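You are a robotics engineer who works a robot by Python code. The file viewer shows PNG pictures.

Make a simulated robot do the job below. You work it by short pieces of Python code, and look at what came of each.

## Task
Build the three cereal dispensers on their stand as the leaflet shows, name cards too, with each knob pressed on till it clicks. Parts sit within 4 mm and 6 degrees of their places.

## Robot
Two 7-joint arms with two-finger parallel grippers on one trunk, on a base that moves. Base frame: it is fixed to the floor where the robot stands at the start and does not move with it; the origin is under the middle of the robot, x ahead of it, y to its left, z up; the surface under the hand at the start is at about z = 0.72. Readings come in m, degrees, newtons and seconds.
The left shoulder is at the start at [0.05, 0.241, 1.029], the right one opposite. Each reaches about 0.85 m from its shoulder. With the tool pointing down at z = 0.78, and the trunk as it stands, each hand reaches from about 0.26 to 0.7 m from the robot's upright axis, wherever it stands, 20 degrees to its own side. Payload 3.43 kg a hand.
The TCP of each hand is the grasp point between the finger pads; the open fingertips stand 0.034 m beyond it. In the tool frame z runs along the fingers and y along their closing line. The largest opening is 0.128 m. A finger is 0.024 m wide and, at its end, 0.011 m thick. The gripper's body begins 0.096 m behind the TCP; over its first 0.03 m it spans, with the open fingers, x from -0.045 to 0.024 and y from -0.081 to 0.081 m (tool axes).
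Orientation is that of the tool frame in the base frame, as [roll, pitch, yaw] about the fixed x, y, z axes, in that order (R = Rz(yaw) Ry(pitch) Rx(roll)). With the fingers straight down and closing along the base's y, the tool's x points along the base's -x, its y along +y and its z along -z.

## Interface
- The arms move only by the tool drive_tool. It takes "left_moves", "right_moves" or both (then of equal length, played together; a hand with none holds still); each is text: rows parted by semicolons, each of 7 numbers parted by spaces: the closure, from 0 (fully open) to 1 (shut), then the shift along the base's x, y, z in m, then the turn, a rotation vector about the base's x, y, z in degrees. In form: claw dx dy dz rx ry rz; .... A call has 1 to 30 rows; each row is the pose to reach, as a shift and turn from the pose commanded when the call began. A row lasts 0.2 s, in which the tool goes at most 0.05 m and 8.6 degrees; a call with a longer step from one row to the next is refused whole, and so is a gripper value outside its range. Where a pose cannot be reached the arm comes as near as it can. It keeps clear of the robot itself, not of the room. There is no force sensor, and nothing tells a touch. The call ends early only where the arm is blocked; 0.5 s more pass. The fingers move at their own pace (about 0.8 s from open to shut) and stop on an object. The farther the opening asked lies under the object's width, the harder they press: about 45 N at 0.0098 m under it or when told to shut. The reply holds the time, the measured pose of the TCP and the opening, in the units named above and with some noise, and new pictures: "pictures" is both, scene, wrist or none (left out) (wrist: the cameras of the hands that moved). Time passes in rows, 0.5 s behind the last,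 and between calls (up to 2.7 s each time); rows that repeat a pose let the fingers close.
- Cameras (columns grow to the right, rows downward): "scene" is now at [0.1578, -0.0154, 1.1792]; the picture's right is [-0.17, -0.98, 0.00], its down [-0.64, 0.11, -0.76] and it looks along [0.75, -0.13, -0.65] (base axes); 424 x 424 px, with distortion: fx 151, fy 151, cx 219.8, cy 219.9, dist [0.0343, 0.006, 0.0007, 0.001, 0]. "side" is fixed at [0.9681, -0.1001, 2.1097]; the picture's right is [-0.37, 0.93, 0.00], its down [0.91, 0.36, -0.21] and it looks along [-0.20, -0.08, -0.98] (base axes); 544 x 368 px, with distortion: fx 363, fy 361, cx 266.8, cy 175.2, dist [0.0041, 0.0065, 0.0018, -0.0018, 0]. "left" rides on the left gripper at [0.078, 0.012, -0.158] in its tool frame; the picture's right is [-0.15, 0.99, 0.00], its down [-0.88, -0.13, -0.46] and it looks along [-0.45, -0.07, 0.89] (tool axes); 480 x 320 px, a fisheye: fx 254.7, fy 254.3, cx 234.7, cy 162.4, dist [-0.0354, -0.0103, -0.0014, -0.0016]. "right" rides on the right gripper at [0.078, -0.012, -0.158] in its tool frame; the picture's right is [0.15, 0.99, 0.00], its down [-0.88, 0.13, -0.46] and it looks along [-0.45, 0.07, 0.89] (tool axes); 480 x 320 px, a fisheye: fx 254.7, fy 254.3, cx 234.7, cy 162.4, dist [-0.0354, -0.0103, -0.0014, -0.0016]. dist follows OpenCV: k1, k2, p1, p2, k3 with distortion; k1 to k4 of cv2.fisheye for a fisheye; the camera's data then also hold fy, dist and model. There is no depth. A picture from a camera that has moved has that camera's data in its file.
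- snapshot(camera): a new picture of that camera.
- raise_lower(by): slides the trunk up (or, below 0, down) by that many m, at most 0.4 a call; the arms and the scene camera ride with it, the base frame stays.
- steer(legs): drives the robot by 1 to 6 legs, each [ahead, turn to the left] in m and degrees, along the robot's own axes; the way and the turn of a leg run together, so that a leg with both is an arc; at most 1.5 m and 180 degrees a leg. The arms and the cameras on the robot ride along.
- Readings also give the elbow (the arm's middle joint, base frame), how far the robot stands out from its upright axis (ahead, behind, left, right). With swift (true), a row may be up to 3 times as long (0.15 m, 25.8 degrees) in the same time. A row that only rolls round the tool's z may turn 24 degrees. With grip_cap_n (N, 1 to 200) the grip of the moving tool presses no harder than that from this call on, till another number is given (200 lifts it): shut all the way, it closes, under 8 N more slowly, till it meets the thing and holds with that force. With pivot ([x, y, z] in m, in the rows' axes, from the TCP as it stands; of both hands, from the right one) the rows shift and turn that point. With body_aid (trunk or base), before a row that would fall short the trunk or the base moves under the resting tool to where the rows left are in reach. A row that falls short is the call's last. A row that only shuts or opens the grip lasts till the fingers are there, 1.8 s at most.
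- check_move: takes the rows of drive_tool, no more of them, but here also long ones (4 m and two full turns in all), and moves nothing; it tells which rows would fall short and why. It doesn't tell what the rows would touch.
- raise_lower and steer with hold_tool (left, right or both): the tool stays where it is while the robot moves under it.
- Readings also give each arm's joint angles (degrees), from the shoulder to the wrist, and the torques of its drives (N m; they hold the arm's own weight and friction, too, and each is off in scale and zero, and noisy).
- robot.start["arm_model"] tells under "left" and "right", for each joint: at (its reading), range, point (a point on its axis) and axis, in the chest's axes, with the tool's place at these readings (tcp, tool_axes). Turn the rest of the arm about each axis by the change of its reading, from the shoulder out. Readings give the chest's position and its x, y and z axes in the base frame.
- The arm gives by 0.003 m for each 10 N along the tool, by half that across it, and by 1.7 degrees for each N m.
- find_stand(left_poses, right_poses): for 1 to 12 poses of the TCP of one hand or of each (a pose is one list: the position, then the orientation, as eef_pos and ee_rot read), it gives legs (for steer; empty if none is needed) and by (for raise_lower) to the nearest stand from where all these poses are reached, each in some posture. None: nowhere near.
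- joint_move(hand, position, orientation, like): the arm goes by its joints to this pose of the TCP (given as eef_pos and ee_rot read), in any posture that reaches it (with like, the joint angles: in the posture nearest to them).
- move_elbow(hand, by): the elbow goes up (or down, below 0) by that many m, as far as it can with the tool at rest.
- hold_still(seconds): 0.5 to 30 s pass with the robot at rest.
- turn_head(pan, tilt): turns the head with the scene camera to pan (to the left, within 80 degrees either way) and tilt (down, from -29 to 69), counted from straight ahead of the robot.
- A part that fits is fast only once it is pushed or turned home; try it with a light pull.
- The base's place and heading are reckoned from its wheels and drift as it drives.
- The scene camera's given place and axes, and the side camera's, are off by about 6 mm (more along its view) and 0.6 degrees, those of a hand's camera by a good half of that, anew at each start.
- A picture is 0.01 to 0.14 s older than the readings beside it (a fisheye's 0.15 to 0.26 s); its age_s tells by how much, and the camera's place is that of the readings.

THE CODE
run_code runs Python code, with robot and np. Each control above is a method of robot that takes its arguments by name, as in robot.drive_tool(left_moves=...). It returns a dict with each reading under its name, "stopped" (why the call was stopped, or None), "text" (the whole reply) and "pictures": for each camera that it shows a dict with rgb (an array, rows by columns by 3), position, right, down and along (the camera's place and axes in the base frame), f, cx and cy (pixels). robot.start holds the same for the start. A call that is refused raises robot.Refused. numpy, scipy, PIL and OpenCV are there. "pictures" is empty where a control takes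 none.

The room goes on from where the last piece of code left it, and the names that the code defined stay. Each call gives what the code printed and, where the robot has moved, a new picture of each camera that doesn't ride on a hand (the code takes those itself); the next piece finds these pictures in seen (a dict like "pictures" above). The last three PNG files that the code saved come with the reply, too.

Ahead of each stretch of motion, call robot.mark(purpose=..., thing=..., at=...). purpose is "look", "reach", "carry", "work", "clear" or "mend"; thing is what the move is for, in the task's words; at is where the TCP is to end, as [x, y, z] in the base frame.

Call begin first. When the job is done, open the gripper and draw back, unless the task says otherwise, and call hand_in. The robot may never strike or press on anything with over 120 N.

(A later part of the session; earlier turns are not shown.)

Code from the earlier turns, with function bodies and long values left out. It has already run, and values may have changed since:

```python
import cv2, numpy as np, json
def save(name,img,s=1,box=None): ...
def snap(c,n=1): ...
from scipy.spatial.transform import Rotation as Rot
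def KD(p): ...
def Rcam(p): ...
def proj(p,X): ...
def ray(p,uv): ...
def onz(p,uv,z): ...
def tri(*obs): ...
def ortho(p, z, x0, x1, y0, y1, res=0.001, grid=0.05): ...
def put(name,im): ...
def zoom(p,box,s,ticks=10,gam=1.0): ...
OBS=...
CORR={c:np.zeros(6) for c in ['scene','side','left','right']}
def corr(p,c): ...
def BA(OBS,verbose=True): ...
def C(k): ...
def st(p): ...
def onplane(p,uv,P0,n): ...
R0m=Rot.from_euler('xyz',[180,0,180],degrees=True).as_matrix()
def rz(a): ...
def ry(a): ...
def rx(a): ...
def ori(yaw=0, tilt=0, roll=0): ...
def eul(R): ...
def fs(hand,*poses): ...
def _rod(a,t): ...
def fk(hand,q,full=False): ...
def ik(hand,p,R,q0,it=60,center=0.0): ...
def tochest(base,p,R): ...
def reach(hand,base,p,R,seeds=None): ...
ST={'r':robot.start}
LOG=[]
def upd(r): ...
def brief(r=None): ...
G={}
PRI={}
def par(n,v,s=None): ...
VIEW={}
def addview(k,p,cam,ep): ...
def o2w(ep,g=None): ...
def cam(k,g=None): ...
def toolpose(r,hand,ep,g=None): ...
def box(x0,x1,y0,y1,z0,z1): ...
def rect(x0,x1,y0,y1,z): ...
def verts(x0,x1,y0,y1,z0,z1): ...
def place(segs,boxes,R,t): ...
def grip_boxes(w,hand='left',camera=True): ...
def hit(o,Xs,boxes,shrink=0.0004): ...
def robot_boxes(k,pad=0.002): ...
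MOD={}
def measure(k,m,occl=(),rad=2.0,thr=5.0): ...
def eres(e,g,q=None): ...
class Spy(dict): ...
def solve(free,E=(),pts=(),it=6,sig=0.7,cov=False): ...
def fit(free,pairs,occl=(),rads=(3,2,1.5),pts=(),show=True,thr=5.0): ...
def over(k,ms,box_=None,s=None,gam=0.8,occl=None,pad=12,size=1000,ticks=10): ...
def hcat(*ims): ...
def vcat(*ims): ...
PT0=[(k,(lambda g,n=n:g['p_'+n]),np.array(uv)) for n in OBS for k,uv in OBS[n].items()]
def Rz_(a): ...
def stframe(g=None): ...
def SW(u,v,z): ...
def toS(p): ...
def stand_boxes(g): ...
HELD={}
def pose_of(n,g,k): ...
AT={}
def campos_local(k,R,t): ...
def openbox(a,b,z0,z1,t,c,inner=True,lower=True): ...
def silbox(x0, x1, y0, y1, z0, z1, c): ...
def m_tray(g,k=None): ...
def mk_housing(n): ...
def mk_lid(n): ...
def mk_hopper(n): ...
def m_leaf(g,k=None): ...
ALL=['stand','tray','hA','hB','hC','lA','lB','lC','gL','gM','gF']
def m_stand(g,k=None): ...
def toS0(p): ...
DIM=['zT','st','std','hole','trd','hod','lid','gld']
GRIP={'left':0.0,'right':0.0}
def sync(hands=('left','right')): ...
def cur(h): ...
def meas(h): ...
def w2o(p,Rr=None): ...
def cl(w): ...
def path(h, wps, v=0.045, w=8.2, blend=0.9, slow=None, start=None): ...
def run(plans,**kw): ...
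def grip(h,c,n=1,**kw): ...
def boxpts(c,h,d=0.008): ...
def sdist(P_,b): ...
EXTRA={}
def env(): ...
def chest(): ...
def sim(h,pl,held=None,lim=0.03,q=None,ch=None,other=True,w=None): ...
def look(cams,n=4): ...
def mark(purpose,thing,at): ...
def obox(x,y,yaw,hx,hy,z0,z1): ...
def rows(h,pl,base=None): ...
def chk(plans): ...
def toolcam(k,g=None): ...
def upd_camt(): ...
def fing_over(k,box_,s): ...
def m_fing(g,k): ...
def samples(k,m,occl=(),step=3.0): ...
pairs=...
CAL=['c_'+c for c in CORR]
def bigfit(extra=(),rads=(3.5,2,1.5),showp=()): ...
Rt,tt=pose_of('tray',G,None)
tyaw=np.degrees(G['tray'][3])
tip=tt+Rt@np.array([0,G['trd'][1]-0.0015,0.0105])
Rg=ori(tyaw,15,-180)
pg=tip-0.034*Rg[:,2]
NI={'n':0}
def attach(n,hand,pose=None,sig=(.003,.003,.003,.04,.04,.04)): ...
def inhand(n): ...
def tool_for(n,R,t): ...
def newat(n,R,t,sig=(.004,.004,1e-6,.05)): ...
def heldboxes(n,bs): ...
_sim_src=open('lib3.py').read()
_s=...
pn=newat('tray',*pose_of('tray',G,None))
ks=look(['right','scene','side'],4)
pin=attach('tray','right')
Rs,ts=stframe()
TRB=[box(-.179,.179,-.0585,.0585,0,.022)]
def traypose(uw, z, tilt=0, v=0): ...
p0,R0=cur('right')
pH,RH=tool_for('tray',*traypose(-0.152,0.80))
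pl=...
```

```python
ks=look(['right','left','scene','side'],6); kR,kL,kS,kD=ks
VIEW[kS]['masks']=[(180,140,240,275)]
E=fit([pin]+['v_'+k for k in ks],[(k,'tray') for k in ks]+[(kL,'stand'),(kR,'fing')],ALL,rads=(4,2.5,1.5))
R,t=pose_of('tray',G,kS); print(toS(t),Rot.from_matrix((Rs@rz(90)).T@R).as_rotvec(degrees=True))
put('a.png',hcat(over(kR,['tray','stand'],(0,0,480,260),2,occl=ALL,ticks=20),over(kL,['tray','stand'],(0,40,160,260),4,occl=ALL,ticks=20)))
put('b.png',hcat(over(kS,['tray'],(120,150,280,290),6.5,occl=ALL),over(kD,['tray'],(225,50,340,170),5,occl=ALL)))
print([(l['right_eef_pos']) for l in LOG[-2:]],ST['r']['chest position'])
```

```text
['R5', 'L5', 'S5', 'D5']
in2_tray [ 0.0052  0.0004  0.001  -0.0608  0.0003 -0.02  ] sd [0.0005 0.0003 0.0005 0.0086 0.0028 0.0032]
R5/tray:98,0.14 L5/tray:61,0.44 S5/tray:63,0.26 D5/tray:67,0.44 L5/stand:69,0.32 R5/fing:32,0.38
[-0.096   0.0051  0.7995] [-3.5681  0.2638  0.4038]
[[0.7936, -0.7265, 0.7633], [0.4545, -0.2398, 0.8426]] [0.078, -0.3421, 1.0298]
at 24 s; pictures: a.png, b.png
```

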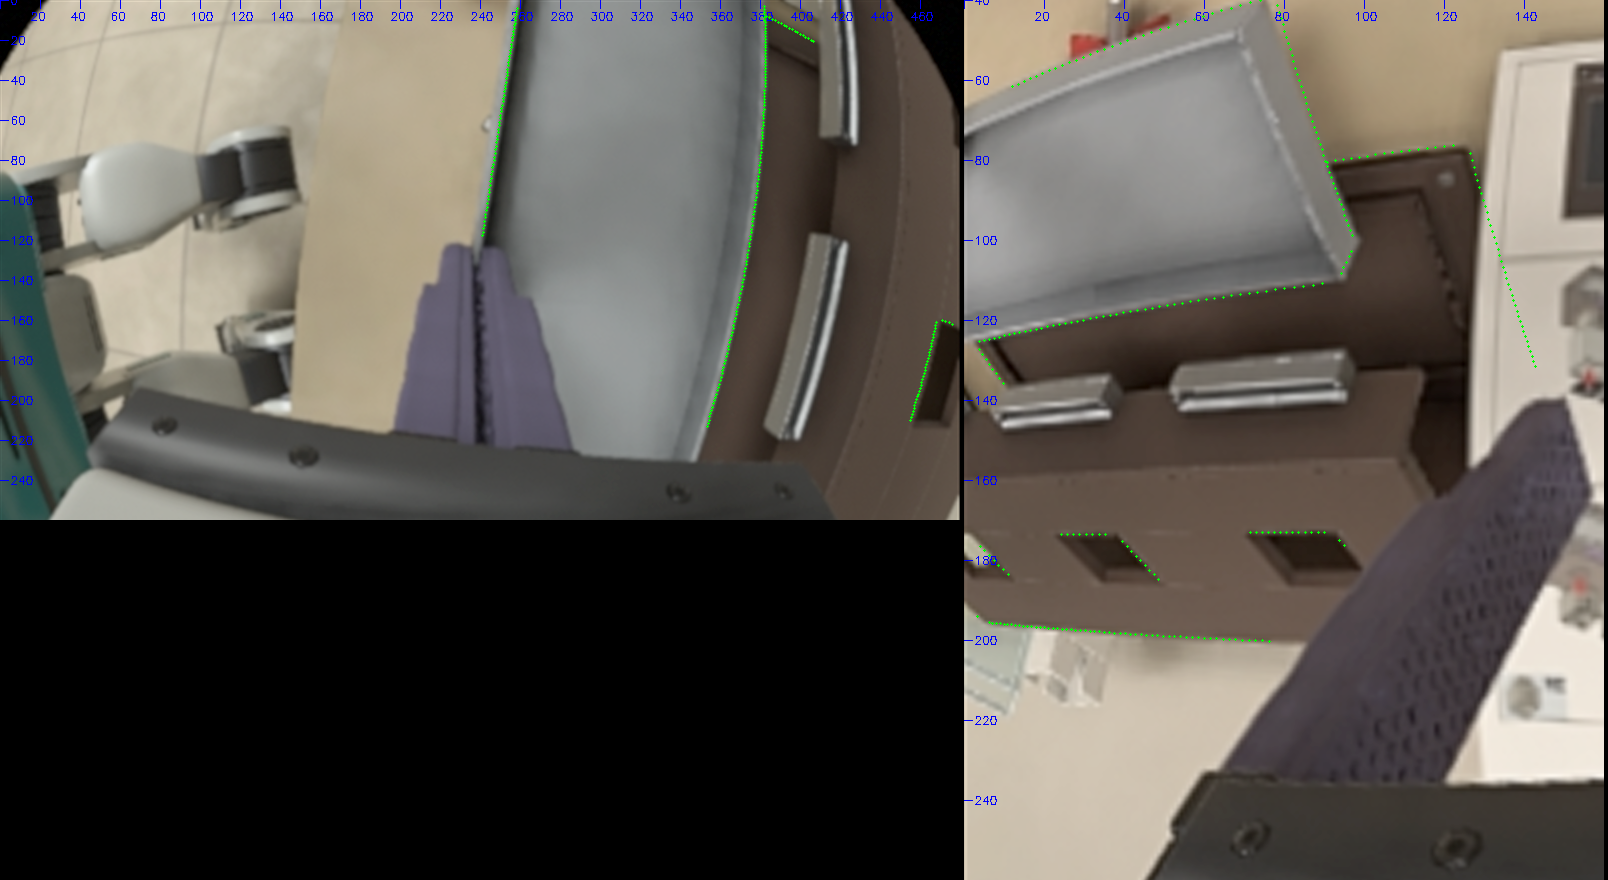

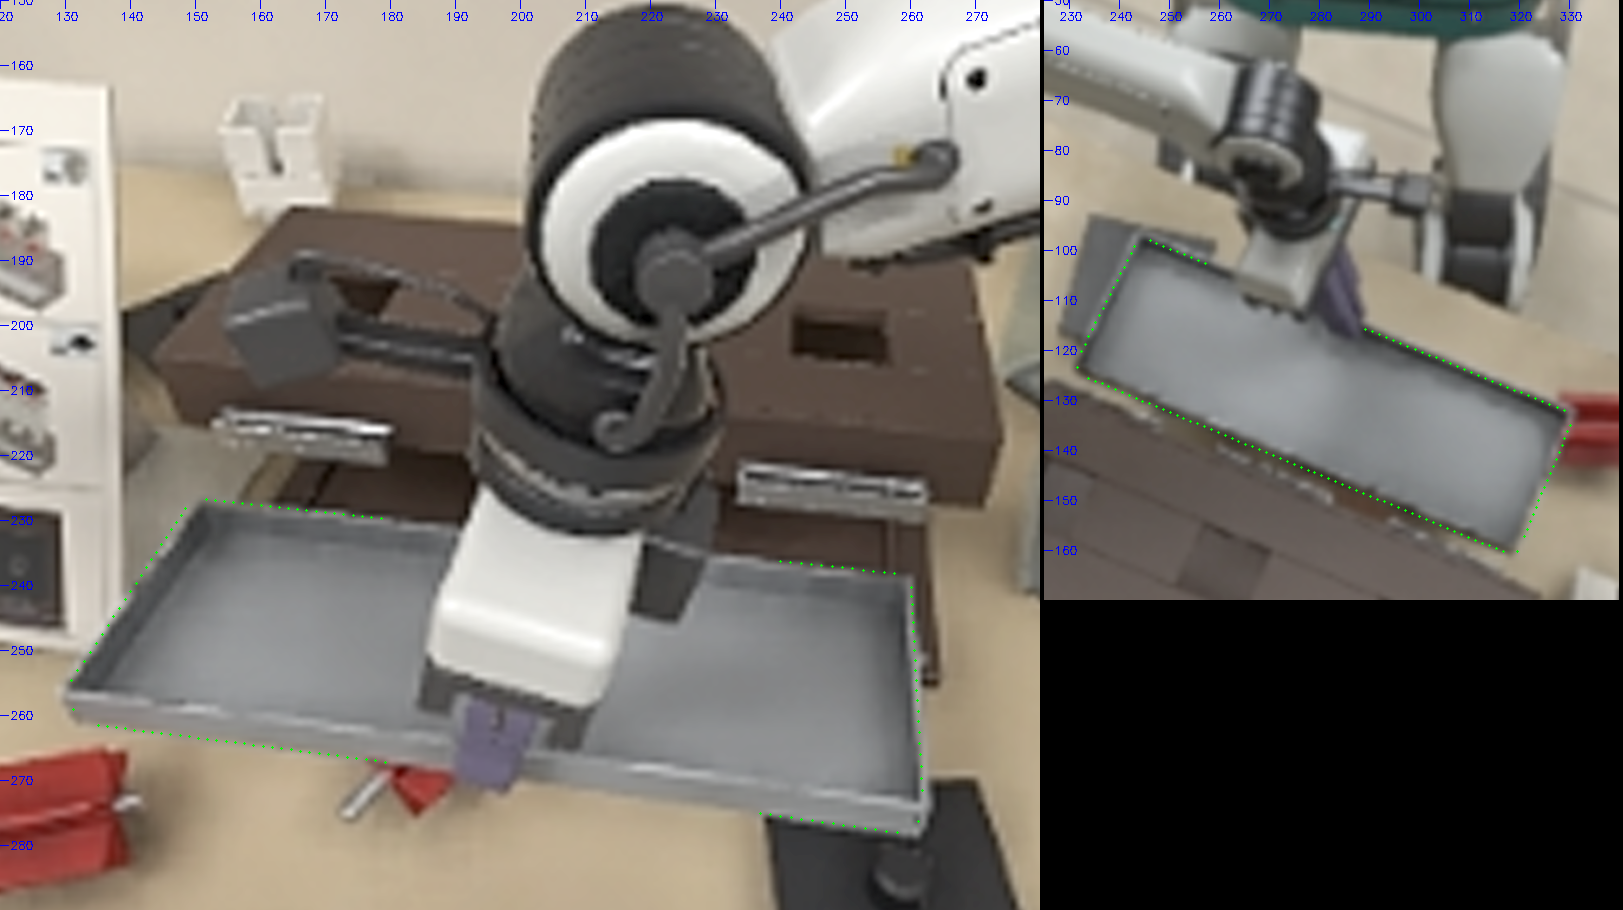

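```python
def m_tray(g,k=None):
    a,b,h=g['trd']; R,t=pose_of('tray',g,k); c=campos_local(k,R,t); w=0.003
    s=silbox(-a,a,-b,b,0,h,c)
    if k in('R2','R3','R4','R5') or (k and k[0]=='R' and 'tray' in VIEW[k].get('held',{})):
        s=[(p,q) if not(p[1]>0 and q[1]>0) else (p,p) for p,q in s]+[((-a+.01,b-g['trw'][0],h),(a-.01,b-g['trw'][0],h))]
    return place(s,openbox(a,b,0,h,w,c)[1][:3]+[box(-a,a,-b,b,0,0.003)],R,t)
MOD['tray']=m_tray; par('trw',0.003,0.0005); DIM.append('trw')
pairs+=[(k,'tray') for k in ks]+[(kL,'stand'),(kR,'fing'),(kR,'stand'),('S4','tray'),('D4','tray'),('R4','tray'),('S4','stand'),('S4','lA'),('R4','fing')]
E=bigfit(ALL[1:]+[pin,'at1_tray'],rads=(2.5,1.5),showp=['fin','tray',pin,'at1_tray'])
R,t=pose_of('tray',G,kS); print(toS(t),Rot.from_matrix((stframe()[0]@rz(90)).T@R).as_rotvec(degrees=True))
def rectify(k,z,u0,u1,v0,v1,res=0.0003,grid=0.01,gam=0.6,plane='z'):
    # stand frame; plane z: up=+u, left=+v ; plane u: up=+z
    us=np.arange(u1,u0,-res); vs=np.arange(v1,v0,-res); A,B=np.meshgrid(us,vs,indexing='ij'); R,t=stframe()
    P_=np.stack([A.ravel(),B.ravel(),np.full(A.size,z)],1) if plane=='z' else np.stack([np.full(A.size,z),B.ravel(),A.ravel()],1)
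    uv=proj(cam(k),P_@R.T+t).reshape(A.shape+(2,)).astype(np.float32)
    im=cv2.remap(VIEW[k]['p']['rgb'],uv[...,0],uv[...,1],cv2.INTER_CUBIC); im=(255*(im/255.)**gam).astype(np.uint8)
    for a in np.arange(np.ceil(u0/grid)*grid,u1,grid):
        r=int(round((u1-a)/res)); cv2.line(im,(0,r),(8,r),(0,0,255),1); cv2.putText(im,'%d'%round(a*1000),(9,r+4),0,0.38,(0,0,255),1)
    for a in np.arange(np.ceil(v0/grid)*grid,v1,grid):
        c=int(round((v1-a)/res)); cv2.line(im,(c,0),(c,8),(0,0,255),1); cv2.putText(im,'%d'%round(a*1000),(c-12,20),0,0.38,(0,0,255),1)
    cv2.putText(im,k,(im.shape[1]-40,im.shape[0]-5),0,0.5,(255,255,0),1)
    return im
put('a.png',vcat(hcat(*[rectify(k,0.734,-0.04,0.05,0.14,0.225,0.00025) for k in('L2','L1','L0','S1')]),hcat(*[rectify(k,0.734,-0.04,0.05,-0.225,-0.14,0.00025) for k in('R1','L1','R0','S1')])))
put('b.png',hcat(zoom(VIEW[kR]['p'],(370,105,440,230),7,10,0.8),zoom(VIEW['L2']['p'],(0,95,150,175),7,10,0.55)))
```

```text
c_scene [0.009  0.0022 0.0114 0.0102 0.0003 0.007 ]
c_side [-0.0027 -0.0043  0.0001  0.002  -0.0003  0.0031]
c_left [ 0.0031 -0.0009  0.0011  0.0001 -0.0045  0.0048]
c_right [-0.0018  0.0023  0.0001  0.0068 -0.0052  0.0047]
e1 [-0.0001  0.0023 -0.0006]
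zT [0.7209]
st [ 0.6113 -0.2338 -0.038 ]
std [ 0.8806  0.209   0.1634  0.838  -0.0233  0.7291]
hole [0.0757 0.0254 0.1345]
trd [0.1787 0.0584 0.0218]
hod [0.0382 0.0374 0.03   0.1047 0.025 ]
lid [0.0535 0.0081 0.0122 0.012  0.035 ]
gld [0.0521 0.0119 0.167 ]
trw [0.0032]
fin [0.0009 0.0123 0.0112 0.0342]
tray [ 0.8002 -0.7785  0.     -0.0773]
in2_tray [ 0.0048  0.0002  0.0016 -0.0301 -0.0011 -0.0113]
at1_tray [ 0.8001 -0.7827  0.     -0.0797]
bad: D0/hB:20,0.42 D0/hC:21,0.34 D0/lA:28,0.35 D0/gL:42,0.33 D0/gM:37,0.30 D0/gF:40,0.48 R0/hA:35,0.31 D1/hB:20,0.43 D1/hC:21,0.34 D1/gF:40,0.57 R5/fing:33,0.40 R4/fing:1,1.09
[-0.0969  0.0046  0.7987] [-1.7378  0.3567  0.228 ]
at 24 s; pictures: a.png, b.png
```

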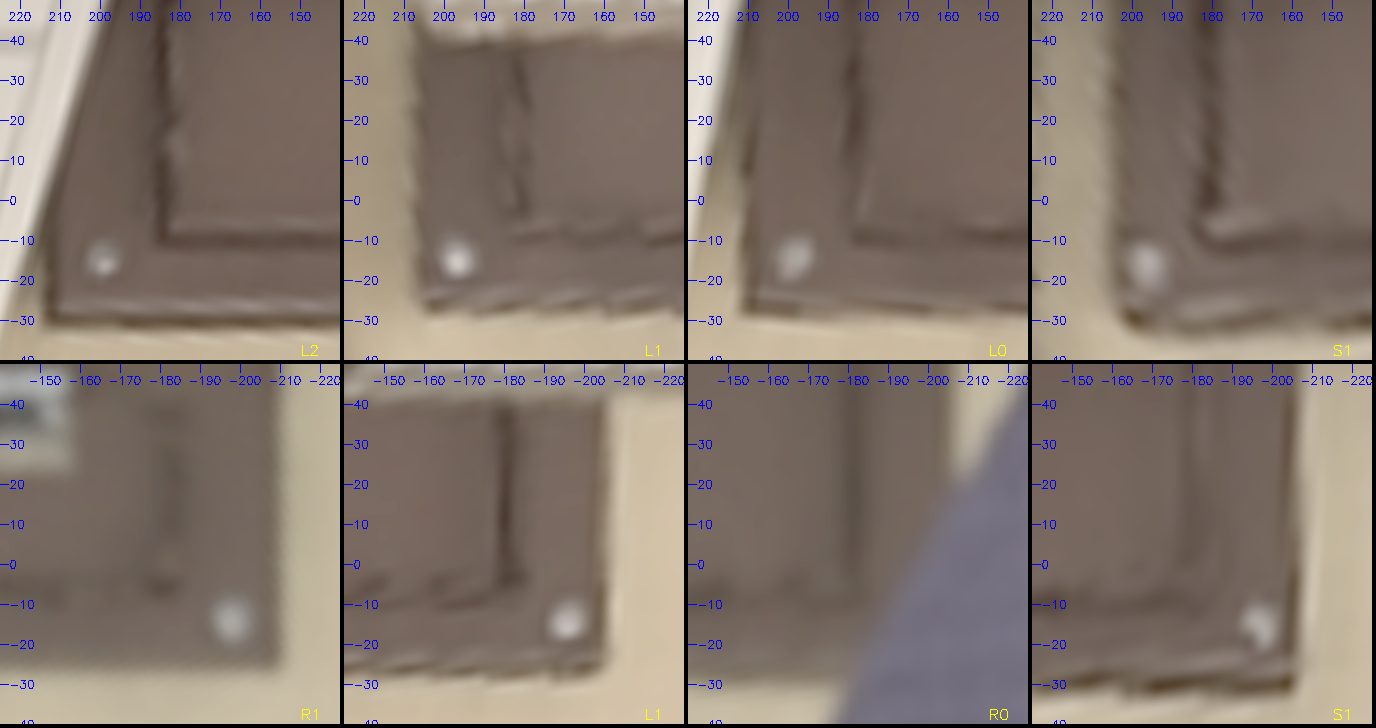

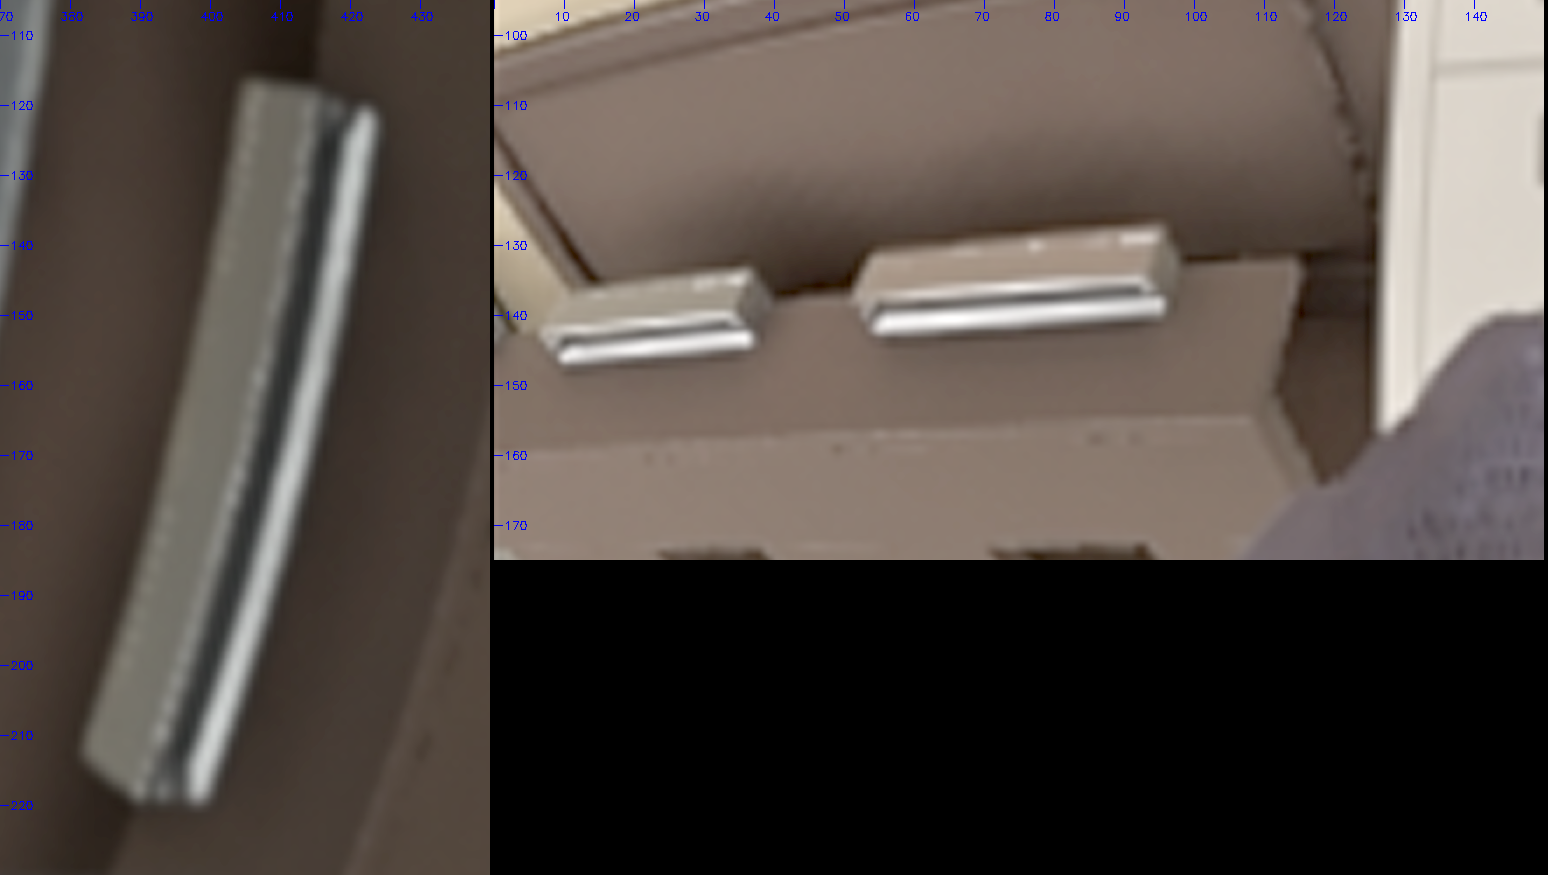

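```python
par('whd',[0.032,0.031,0.0014,0.0045,0.060,0.041],[.003,.003,.0005,.001,.003,.003])
def wheel_boxes(g):
    r,a,tp,ra,xL,xS=g['whd']
    return [(np.zeros(3),rx(an),np.array([a,r,tp])) for an in(0,60,120)]+[(np.array([(xL-xS)/2,0,0]),np.eye(3),np.array([(xL+xS)/2,ra*.75,ra*.75]))]
def cylsil(x0,x1,ra,c):
    d=np.hypot(c[1],c[2]); a0=np.arctan2(c[2],c[1]); da=np.arccos(min(0.99,ra/d))
    return [((x0,ra*np.cos(a),ra*np.sin(a)),(x1,ra*np.cos(a),ra*np.sin(a))) for a in(a0-da,a0+da)]
def mk_wheel(n):
    def f(g,k=None):
        r,a,tp,ra,xL,xS=g['whd']; R,t=pose_of(n,g,k); c=campos_local(k,R,t); s=[]
        for an in(0,60,120):
            Q=rx(an); s+=[(Q@p,Q@q) for p,q in silbox(-a,a,-r,r,-tp,tp,Q.T@c)]
        s+=cylsil(a+.002,xL-.002,ra,c)+cylsil(-xS+.001,-a-.001,ra,c)
        return np.array(s,float)@R.T+t,[(R@cc+t,R@Q,h) for cc,Q,h in wheel_boxes(g)]
    MOD[n]=f
for n in('w1','w2','w3'): mk_wheel(n); EXTRA.pop(n)
par('w1',[0.4415,-0.0235,0.029,np.radians(107.6)],[.01,.01,.001,.1]);par('w2',[0.509,-0.183,0.029,np.radians(154)],[.01,.01,.001,.1]);par('w3',[0.926,-0.125,0.029,np.radians(53)],[.01,.01,.001,.1])
ALL+=['w1','w2','w3']
def wpt(n,x): return lambda g:(lambda R,t:t+R@np.array([g['whd'][4] if x>0 else -g['whd'][5],0,0]))(Rz_(g[n][3]),g[n][:3]+[0,0,g['zT'][0]])
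wp=[(k,wpt('w1',1),np.array(uv)) for k,uv in OBS['w1L'].items()]+[(k,wpt('w1',-1),np.array(uv)) for k,uv in OBS['w1S'].items()]+[(k,wpt('w2',1),np.array(uv)) for k,uv in OBS['w2L'].items()]+[('L1',wpt('w2',-1),np.array((192.7,118.3))),('D0',wpt('w3',1),np.array((274,256.5))),('D0',wpt('w3',-1),np.array((259.5,232.8)))]
fit(['whd','w1','w2','w3'],[(k,n) for k in('L0','L1','R0','S0','S1','D0','L2') for n in('w1','w2')]+[('D0','w3')],ALL,rads=(3,2,1.5),pts=wp,thr=14)
put('a.png',hcat(over('L1',['w1','w2'],(175,55,330,130),7,occl=ALL),over('D0',['w3'],(245,222,290,266),11)))
P_=np.concatenate([boxpts(np.zeros(3),h,0.004)@R.T+c for c,R,h in MOD['w2'](G)[1]]); P_=toS(P_); print(P_.min(0),P_.max(0),P_[P_[:,0].argmax()])
```

```text
whd [0.0297 0.0315 0.001  0.0024 0.0572 0.0422] sd [0.0001 0.0002 0.0002 0.0002 0.0004 0.0005]
w1 [ 0.4412 -0.0199  0.0263  1.8987] sd [0.0001 0.0002 0.0004 0.0042]
w2 [ 0.5086 -0.1807  0.0265  2.6942] sd [0.0002 0.0002 0.0003 0.0048]
w3 [ 0.9306 -0.1212  0.029   0.947 ] sd [0.0008 0.0008 0.001  0.0175]
L0/w1:56,0.17 L0/w2:46,0.24 L1/w1:50,0.18 L1/w2:50,0.22 R0/w1:28,0.21 R0/w2:33,0.17 S0/w1:36,0.25 S0/w2:21,0.15 S1/w1:44,0.27 S1/w2:30,0.21 D0/w1:23,0.27 D0/w2:25,0.16 L2/w1:46,0.19 L2/w2:55,0.47 D0/w3:21,0.26
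[-0.1578  0.0094  0.7212] [-0.0639  0.0889  0.7736] [-0.0639  0.0639  0.7464]
at 24 s; pictures: a.png
```

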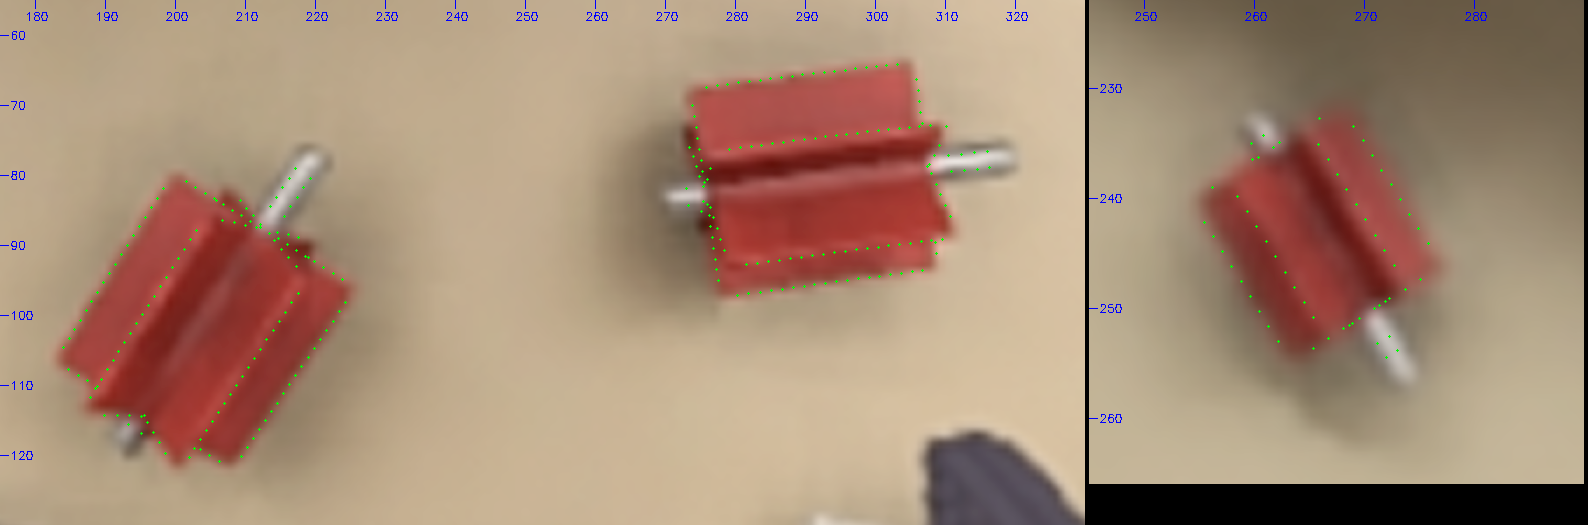

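```python
G['whd'][3]=0.004; G['w3'][2]=0.0263; par('w3',G['w3'],[.01,.01,.0005,.1])
p,R=toolcam('R2')
print([(R.T@(onplane(cam('R2'),uv,p-0.096*R[:,2],R[:,2])-p)).round(4) for uv in[(70,194),(399,232),(47,224)]])
Rs,ts=stframe()
def tp(uw,z,tilt): return tool_for('tray',*traypose(uw,z,tilt))
wps=[(*tp(-0.115,0.792,3),1,0.025),(*tp(-0.053,0.782,11),1,0.02),(*tp(-0.050,0.745,12),1,0.02),(*tp(-0.050,0.7295,12),1,0.012)]
pl=path('right',wps,blend=0.7)
sim('right',pl,heldboxes('tray',TRB),w=0.003); chk({'right':pl})
```

```text
[array([ 0.0216, -0.0648, -0.096 ]), array([ 0.0215,  0.0652, -0.096 ]), array([ 0.0008, -0.0846, -0.096 ])]
right n 10 ikerr 0.0000@8 margin 37 j3@7 qend [101, 27, -109, 105, -96, 60, 7] el [0.5, -0.6, 1.08] | body-stand 4@9, held-stand 7@9, held-table 9@9, held-w2 10@9, finger-table 16@9, finger-w2 20@9, finger-stand 21@9, held-w1 24@0
check: every row is in reach
at 24 s; pictures: scene, side
```

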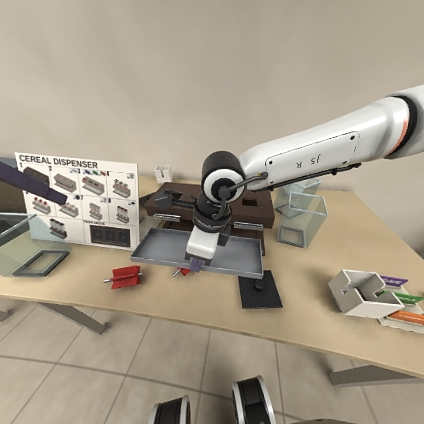

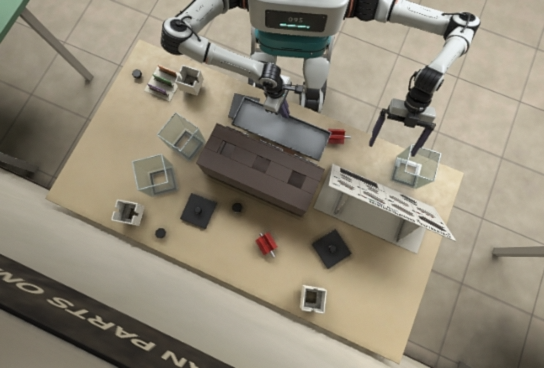

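```python
wps=[(*tp(-0.115,0.790,3),1,0.025),(*tp(-0.054,0.780,11),1,0.02),(*tp(-0.052,0.745,14),1,0.02),(*tp(-0.052,0.7275,14),1,0.012)]
pl=path('right',wps,blend=0.7)
sim('right',pl,heldboxes('tray',TRB),w=0.003)
run({'right':pl})
```

```text
right n 10 ikerr 0.0000@8 margin 36 j3@7 qend [101, 26, -110, 107, -100, 60, 11] el [0.5, -0.59, 1.08] | held-stand 6@9, held-table 7@9, held-w2 7@9, body-stand 11@7, finger-table 13@9, finger-w2 18@9, finger-stand 22@9, held-w1 24@0
right rows 10 at [ 0.5495 -0.2471  0.7706] err mm [ 1.7 -1.5 -1.1] deg [-0.2 -0.   0. ] w 0.0023 q [110, 23, -120, 107, -94, 52, 12] el [0.49, -0.58, 1.12] t 26.2
["right joints allow a turn about the tool's z of: [160.0, -180.0]"]
at 26 s; pictures: scene, side
```

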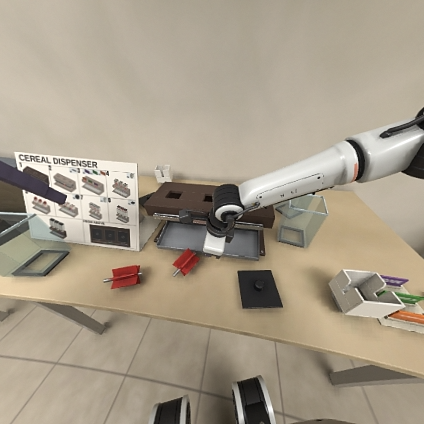

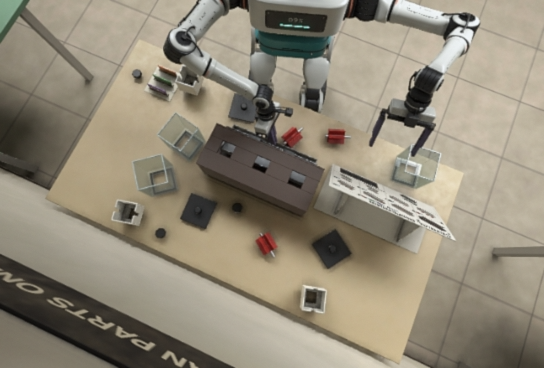

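```python
ks=look(['right','left','scene','side'],6); kR,kL,kS,kD=ks
VIEW[kS]['masks']=[(180,140,240,275)]
pin=attach('tray','right',pose_of('tray',G,None))
for k in ks: VIEW[k]['held']=dict(HELD)
E=fit([pin]+['v_'+k for k in ks],[(k,'tray') for k in ks]+[(kL,'stand'),(kS,'stand'),(kR,'fing')],ALL+['leaf'],rads=(3,2,1.5))
R,t=pose_of('tray',G,kS); print(toS(t+R@[0,0.0585,0]),Rot.from_matrix((stframe()[0]@rz(90)).T@R).as_rotvec(degrees=True))
put('a.png',hcat(over(kR,['tray'],(150,0,480,260),2.6,occl=ALL,ticks=20,gam=0.7),over(kL,['tray'],(20,45,140,160),6,occl=ALL,ticks=10,gam=0.6)))
put('b.png',over(kS,['tray'],(135,190,280,270),9,occl=ALL,gam=0.6))
```

```text
['R6', 'L6', 'S6', 'D6']
in3_tray [-0.0007 -0.0013 -0.0018  0.0267  0.0055  0.0116] sd [0.0006 0.0003 0.0007 0.0095 0.0055 0.0041]
R6/tray:49,0.20 L6/tray:40,0.21 S6/tray:28,0.72 D6/tray:20,0.10 L6/stand:53,0.13 S6/stand:33,0.11 R6/fing:28,0.38
[-0.0522 -0.0024  0.7292] [-12.3774  -0.1396  -0.1471]
at 26 s; pictures: a.png, b.png
```

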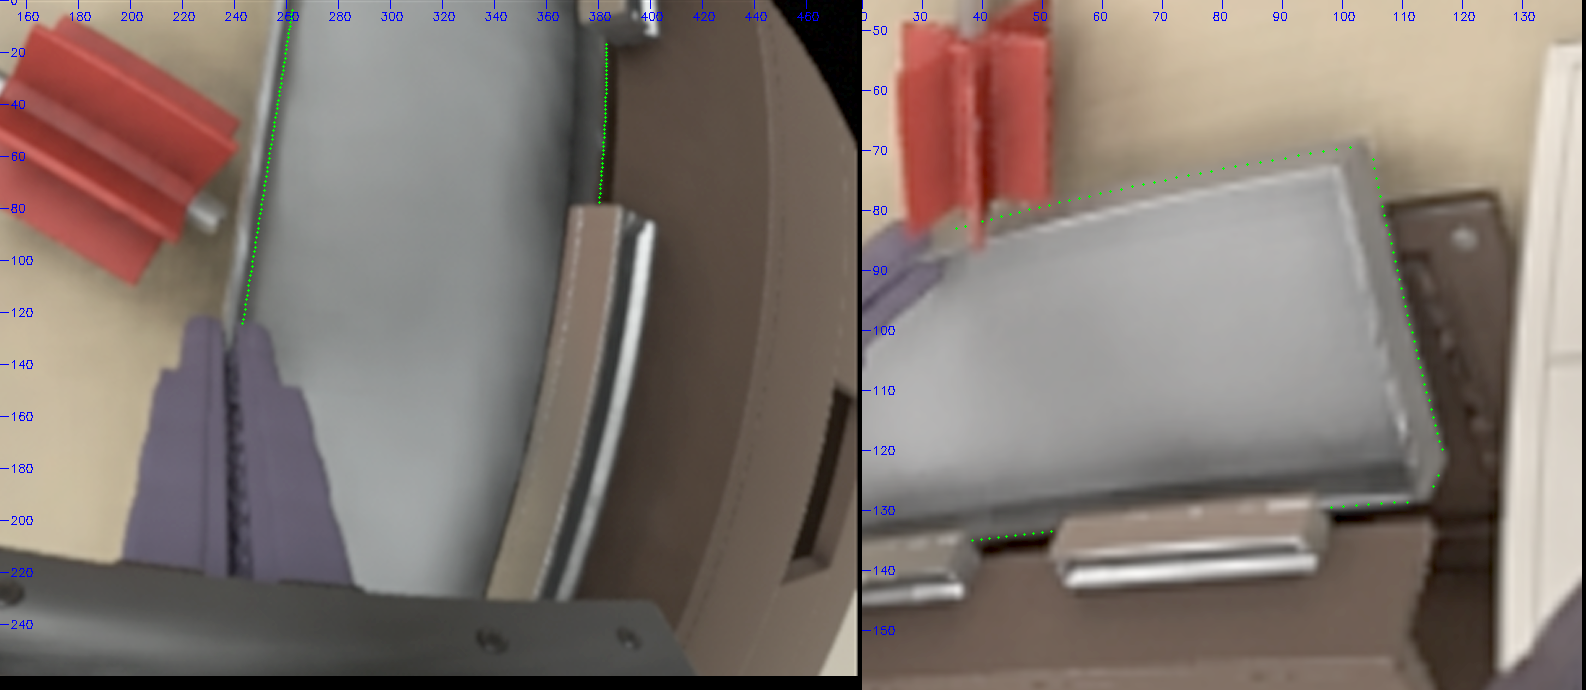

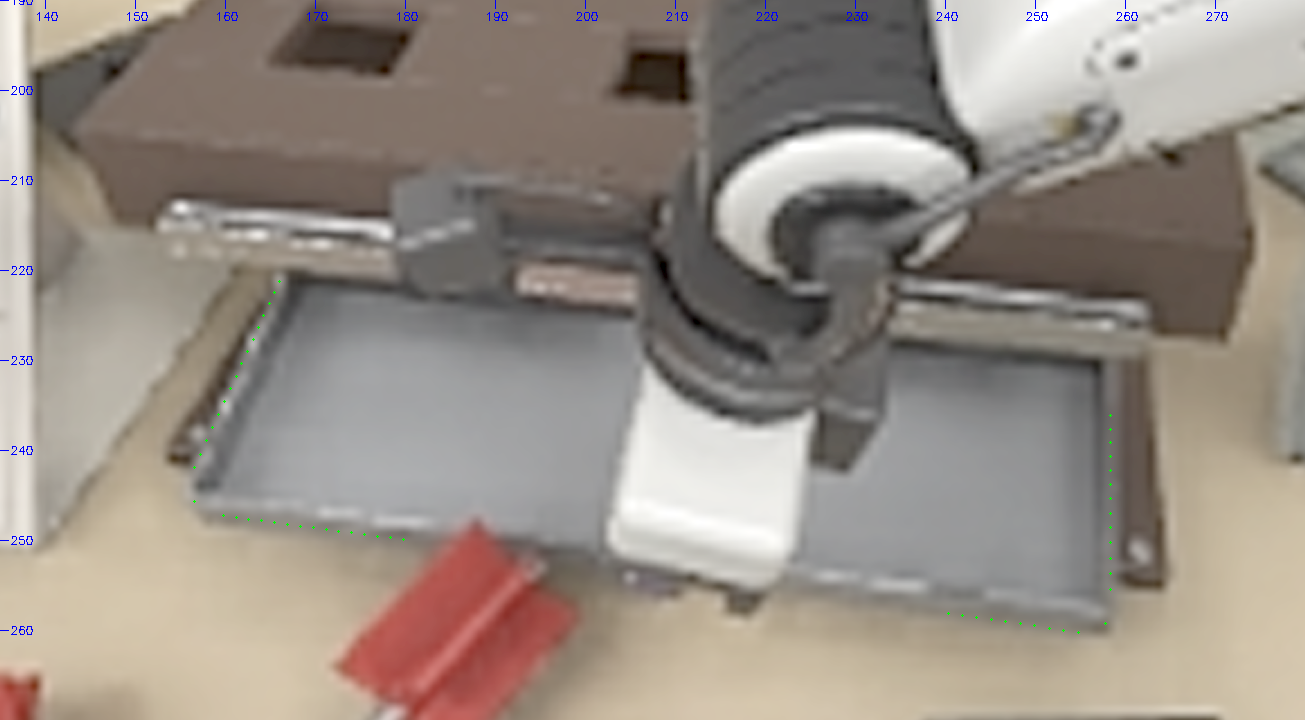

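```python
p0,R0=cur('right'); Rs,ts=stframe()
print('tip',toS(p0+0.034*R0[:,2]))
p1=p0+Rs@np.array([0,0.0038,-0.0025])
def push(u,z,tilt,g,v=0.0):
    R=Rs@ry(-tilt)@rz(-90)@R0m   # near pad's tip edge at (u,v,z)
    n=Rs@np.array([np.cos(np.radians(tilt)),0,np.sin(np.radians(tilt))])
    return SW(u,v,z)+n*g/2-0.034*R[:,2],R,cl(g)
plA=path('right',[(p1,R0,1,0.004)],blend=0.4)+[(p1,R0,cl(0.0075))]+[(p1+[0,0,0.003],R0,cl(0.0075)),(p1+[0,0,0.007],R0,cl(0.0075))]
GR0=GRIP['right']; GRIP['right']=cl(0.0075)
plB=path('right',[(*push(-0.055,0.7465,27,0.016,-0.001),0.01),(*push(-0.035,0.746,33,0.016),0.012),(*push(-0.0065,0.7445,36,0.016),0.009)],w=6,blend=0.7,start=plA[-1][:2]); GRIP['right']=GR0
HELD_save=dict(HELD)
sim('right',plA+plB,w=0.016); chk({'right':plA+plB})
```

```text
tip [-0.0561 -0.0054  0.7396]
right n 16 ikerr 0.0000@0 margin 31 j2@11 qend [103, 9, -116, 100, -115, 78, 26] el [0.49, -0.5, 1.09] | finger-stand 9@15, finger-w2 9@10, finger-table 9@2, body-stand 11@0
check: every row is in reach
at 26 s; pictures: scene, side
```

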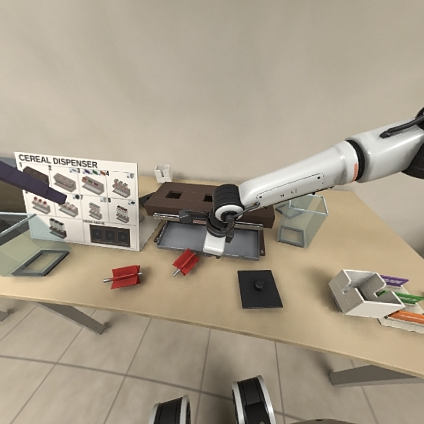

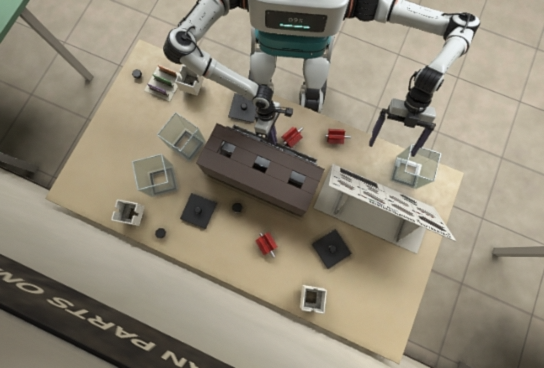

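```python
run({'right':plA})
pn=newat('tray',Rs@rz(90),SW(0.007,0,0.733),sig=(.004,.004,.003,.03,.05,.02)); G[pn][4]=-0.055; PRI[pn][0][4]=-0.055
ks=look(['right','left','scene','side'],6); kR,kL,kS,kD=ks
VIEW[kS]['masks']=[(180,140,240,275)]
par('trd',[0.18,0.0585,0.022],[.001,.001,.001])
E=fit([pn]+['v_'+k for k in ks],[(k,'tray') for k in(kL,kS,kD)]+[(kL,'stand'),(kS,'stand')],ALL+['leaf'],rads=(3,2,1.5))
R,t=pose_of('tray',G,kS); print(toS(t+R@[0,0.0585,0]),Rot.from_matrix((stframe()[0]@rz(90)).T@R).as_rotvec(degrees=True))
put('a.png',hcat(over(kL,['tray'],(20,45,140,160),6,occl=ALL,ticks=10,gam=0.6),over(kS,['tray'],(145,205,275,270),6.5,occl=ALL,gam=0.6)))
```

```text
right rows 6 at [ 0.5487 -0.2417  0.7757] err mm [ 0.7  0.1 -0.5] deg [-0.2 -0.  -0.1] w 0.0071 q [110, 22, -119, 106, -93, 52, 12] el [0.49, -0.58, 1.12] t 28.1
["right joints allow a turn about the tool's z of: [160.0, -180.0]"]
['R7', 'L7', 'S7', 'D7']
at4_tray [ 0.6136 -0.2317  0.0155  1.5342 -0.0595 -0.0041] sd [0.0005 0.0006 0.0007 0.0039 0.0121 0.0044]
L7/tray:72,0.25 S7/tray:27,0.34 D7/tray:21,0.21 L7/stand:53,0.12 S7/stand:34,0.10
[-0.0562  0.0021  0.7329] [-3.4076 -0.2393  0.08  ]
at 28 s; pictures: scene, side, a.png
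```

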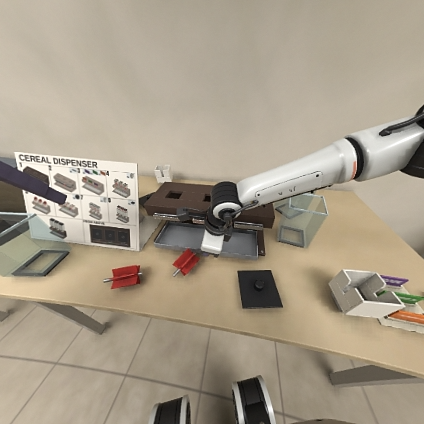

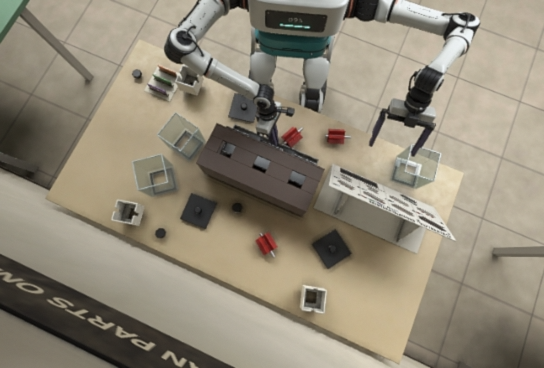

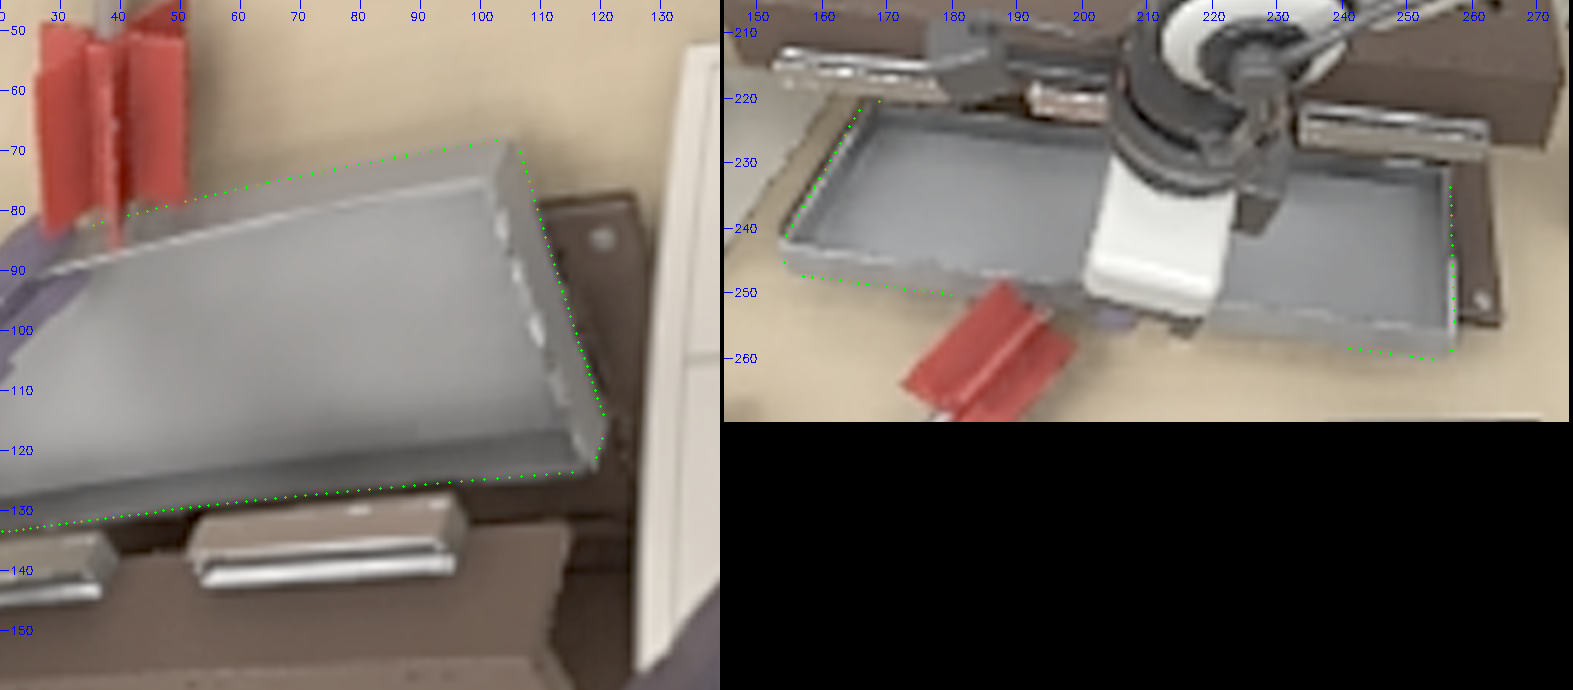

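```python
ks=look(['right','left','scene','side'],8); kR,kL,kS,kD=ks
VIEW[kS]['masks']=[(180,140,240,275)]
E=fit([pn]+['v_'+k for k in ks],[(k,'tray') for k in(kL,kS,kD)]+[(kL,'stand'),(kS,'stand')],ALL+['leaf'],rads=(3,2,1.5))
R,t=pose_of('tray',G,kS); print(toS(t+R@[0,0.0585,0]),Rot.from_matrix((stframe()[0]@rz(90)).T@R).as_rotvec(degrees=True))
put('a.png',hcat(zoom(VIEW[kL]['p'],(85,60,135,135),11,10,0.55),zoom(VIEW[kS]['p'],(240,220,275,265),14,5,0.6),zoom(VIEW[kR]['p'],(190,0,410,200),2.4,20,0.7)))
```

```text
['R8', 'L8', 'S8', 'D8']
at4_tray [ 0.6136 -0.2317  0.0154  1.5342 -0.0595 -0.0039] sd [0.0005 0.0006 0.0007 0.0039 0.0121 0.0044]
L8/tray:71,0.24 S8/tray:27,0.34 D8/tray:21,0.18 L8/stand:53,0.13 S8/stand:34,0.09
[-0.0562  0.0021  0.7329] [-3.4089 -0.2283  0.0771]
at 28 s; pictures: a.png
```

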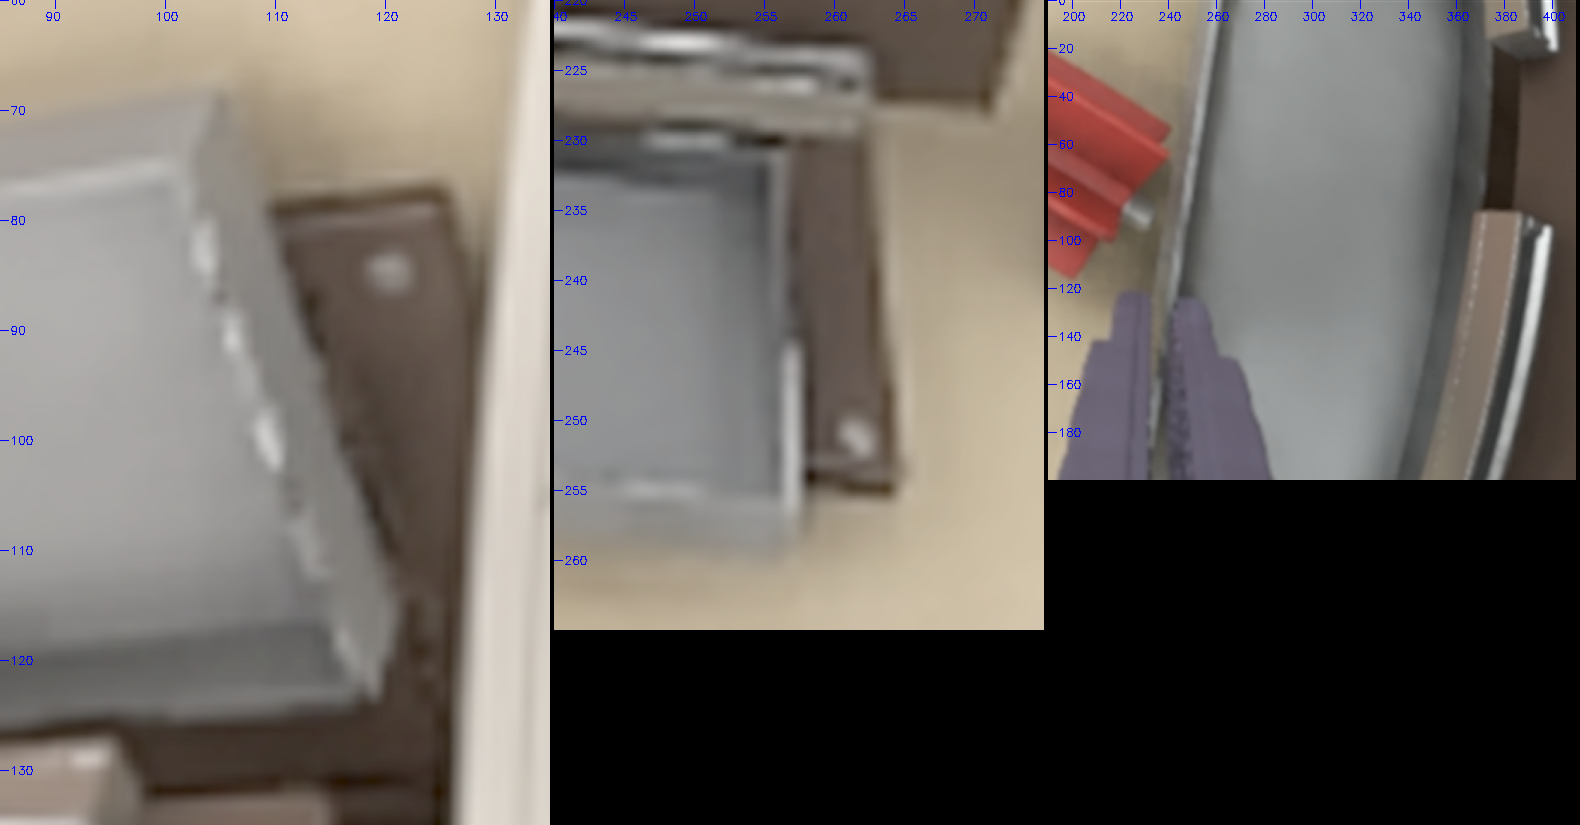

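```python
p0,R0=cur('right'); print('tip',toS(p0+0.034*R0[:,2]))
p1=p0+Rs@np.array([0.001,-0.0017,0.001])
plA=[(p0+(p1-p0)*0.6,R0,GRIP['right']),(p1,R0,GRIP['right'])]
plB=path('right',[(*push(-0.054,0.7475,27,0.016,-0.002),0.01),(*push(-0.035,0.7465,33,0.016,-0.001),0.012),(*push(-0.0065,0.7445,36,0.016,-0.001),0.009)],w=6,blend=0.7,start=plA[-1][:2])
mark('work','drip tray',plB[-1][0])
run({'right':plA+plB})
```

```text
tip [-0.0561 -0.0016  0.7441]
right rows 12 at [ 0.5918 -0.2322  0.778 ] err mm [0.6 1.8 1.3] deg [ 0.   0.3 -0.1] w 0.0158 q [114, 2, -127, 100, -106, 66, 31] el [0.47, -0.47, 1.14] t 30.8
["right joints allow a turn about the tool's z of: [180.0, -200.0]"]
at 31 s; pictures: scene, side
```

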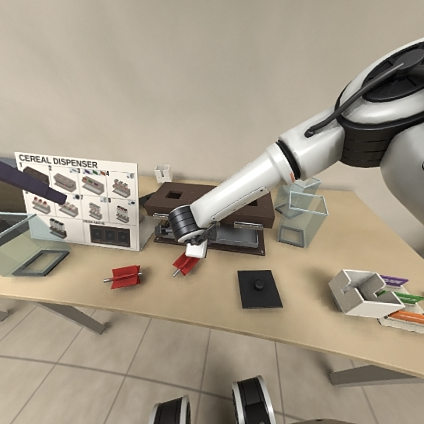

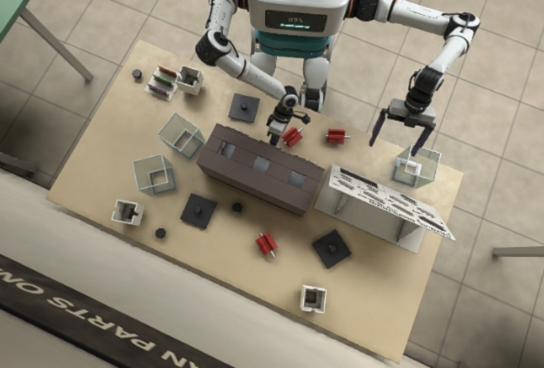

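```python
pn=newat('tray',Rs@rz(90),SW(0.053,0,0.730),sig=(.004,.004,.003,.03,.05,.02))
ks=look(['right','left','scene','side'],8); kR,kL,kS,kD=ks
E=fit([pn]+['v_'+k for k in ks],[(k,'tray') for k in(kL,kS,kR)]+[(kL,'stand'),(kS,'stand')],ALL+['leaf'],rads=(3,2,1.5))
R,t=pose_of('tray',G,kS); print(toS(t+R@[0,0.0585,0]),Rot.from_matrix((stframe()[0]@rz(90)).T@R).as_rotvec(degrees=True))
put('a.png',hcat(zoom(VIEW[kL]['p'],(85,60,135,135),11,10,0.55),zoom(VIEW[kS]['p'],(240,220,275,265),14,5,0.6),zoom(VIEW[kR]['p'],(190,0,410,200),2.4,20,0.7)))
put('b.png',over(kS,['tray'],(145,205,275,270),8,occl=ALL,gam=0.6))
```

```text
['R9', 'L9', 'S9', 'D9']
at5_tray [ 0.6661 -0.2374  0.0108  1.5506  0.0164  0.0001] sd [0.002  0.0013 0.0018 0.0075 0.0143 0.0072]
L9/tray:30,0.20 S9/tray:8,0.26 R9/tray:79,0.17 L9/stand:84,0.11 S9/stand:36,0.11
[-0.0036 -0.0026  0.7327] [0.9372 0.0117 1.0173]
at 31 s; pictures: a.png, b.png
```

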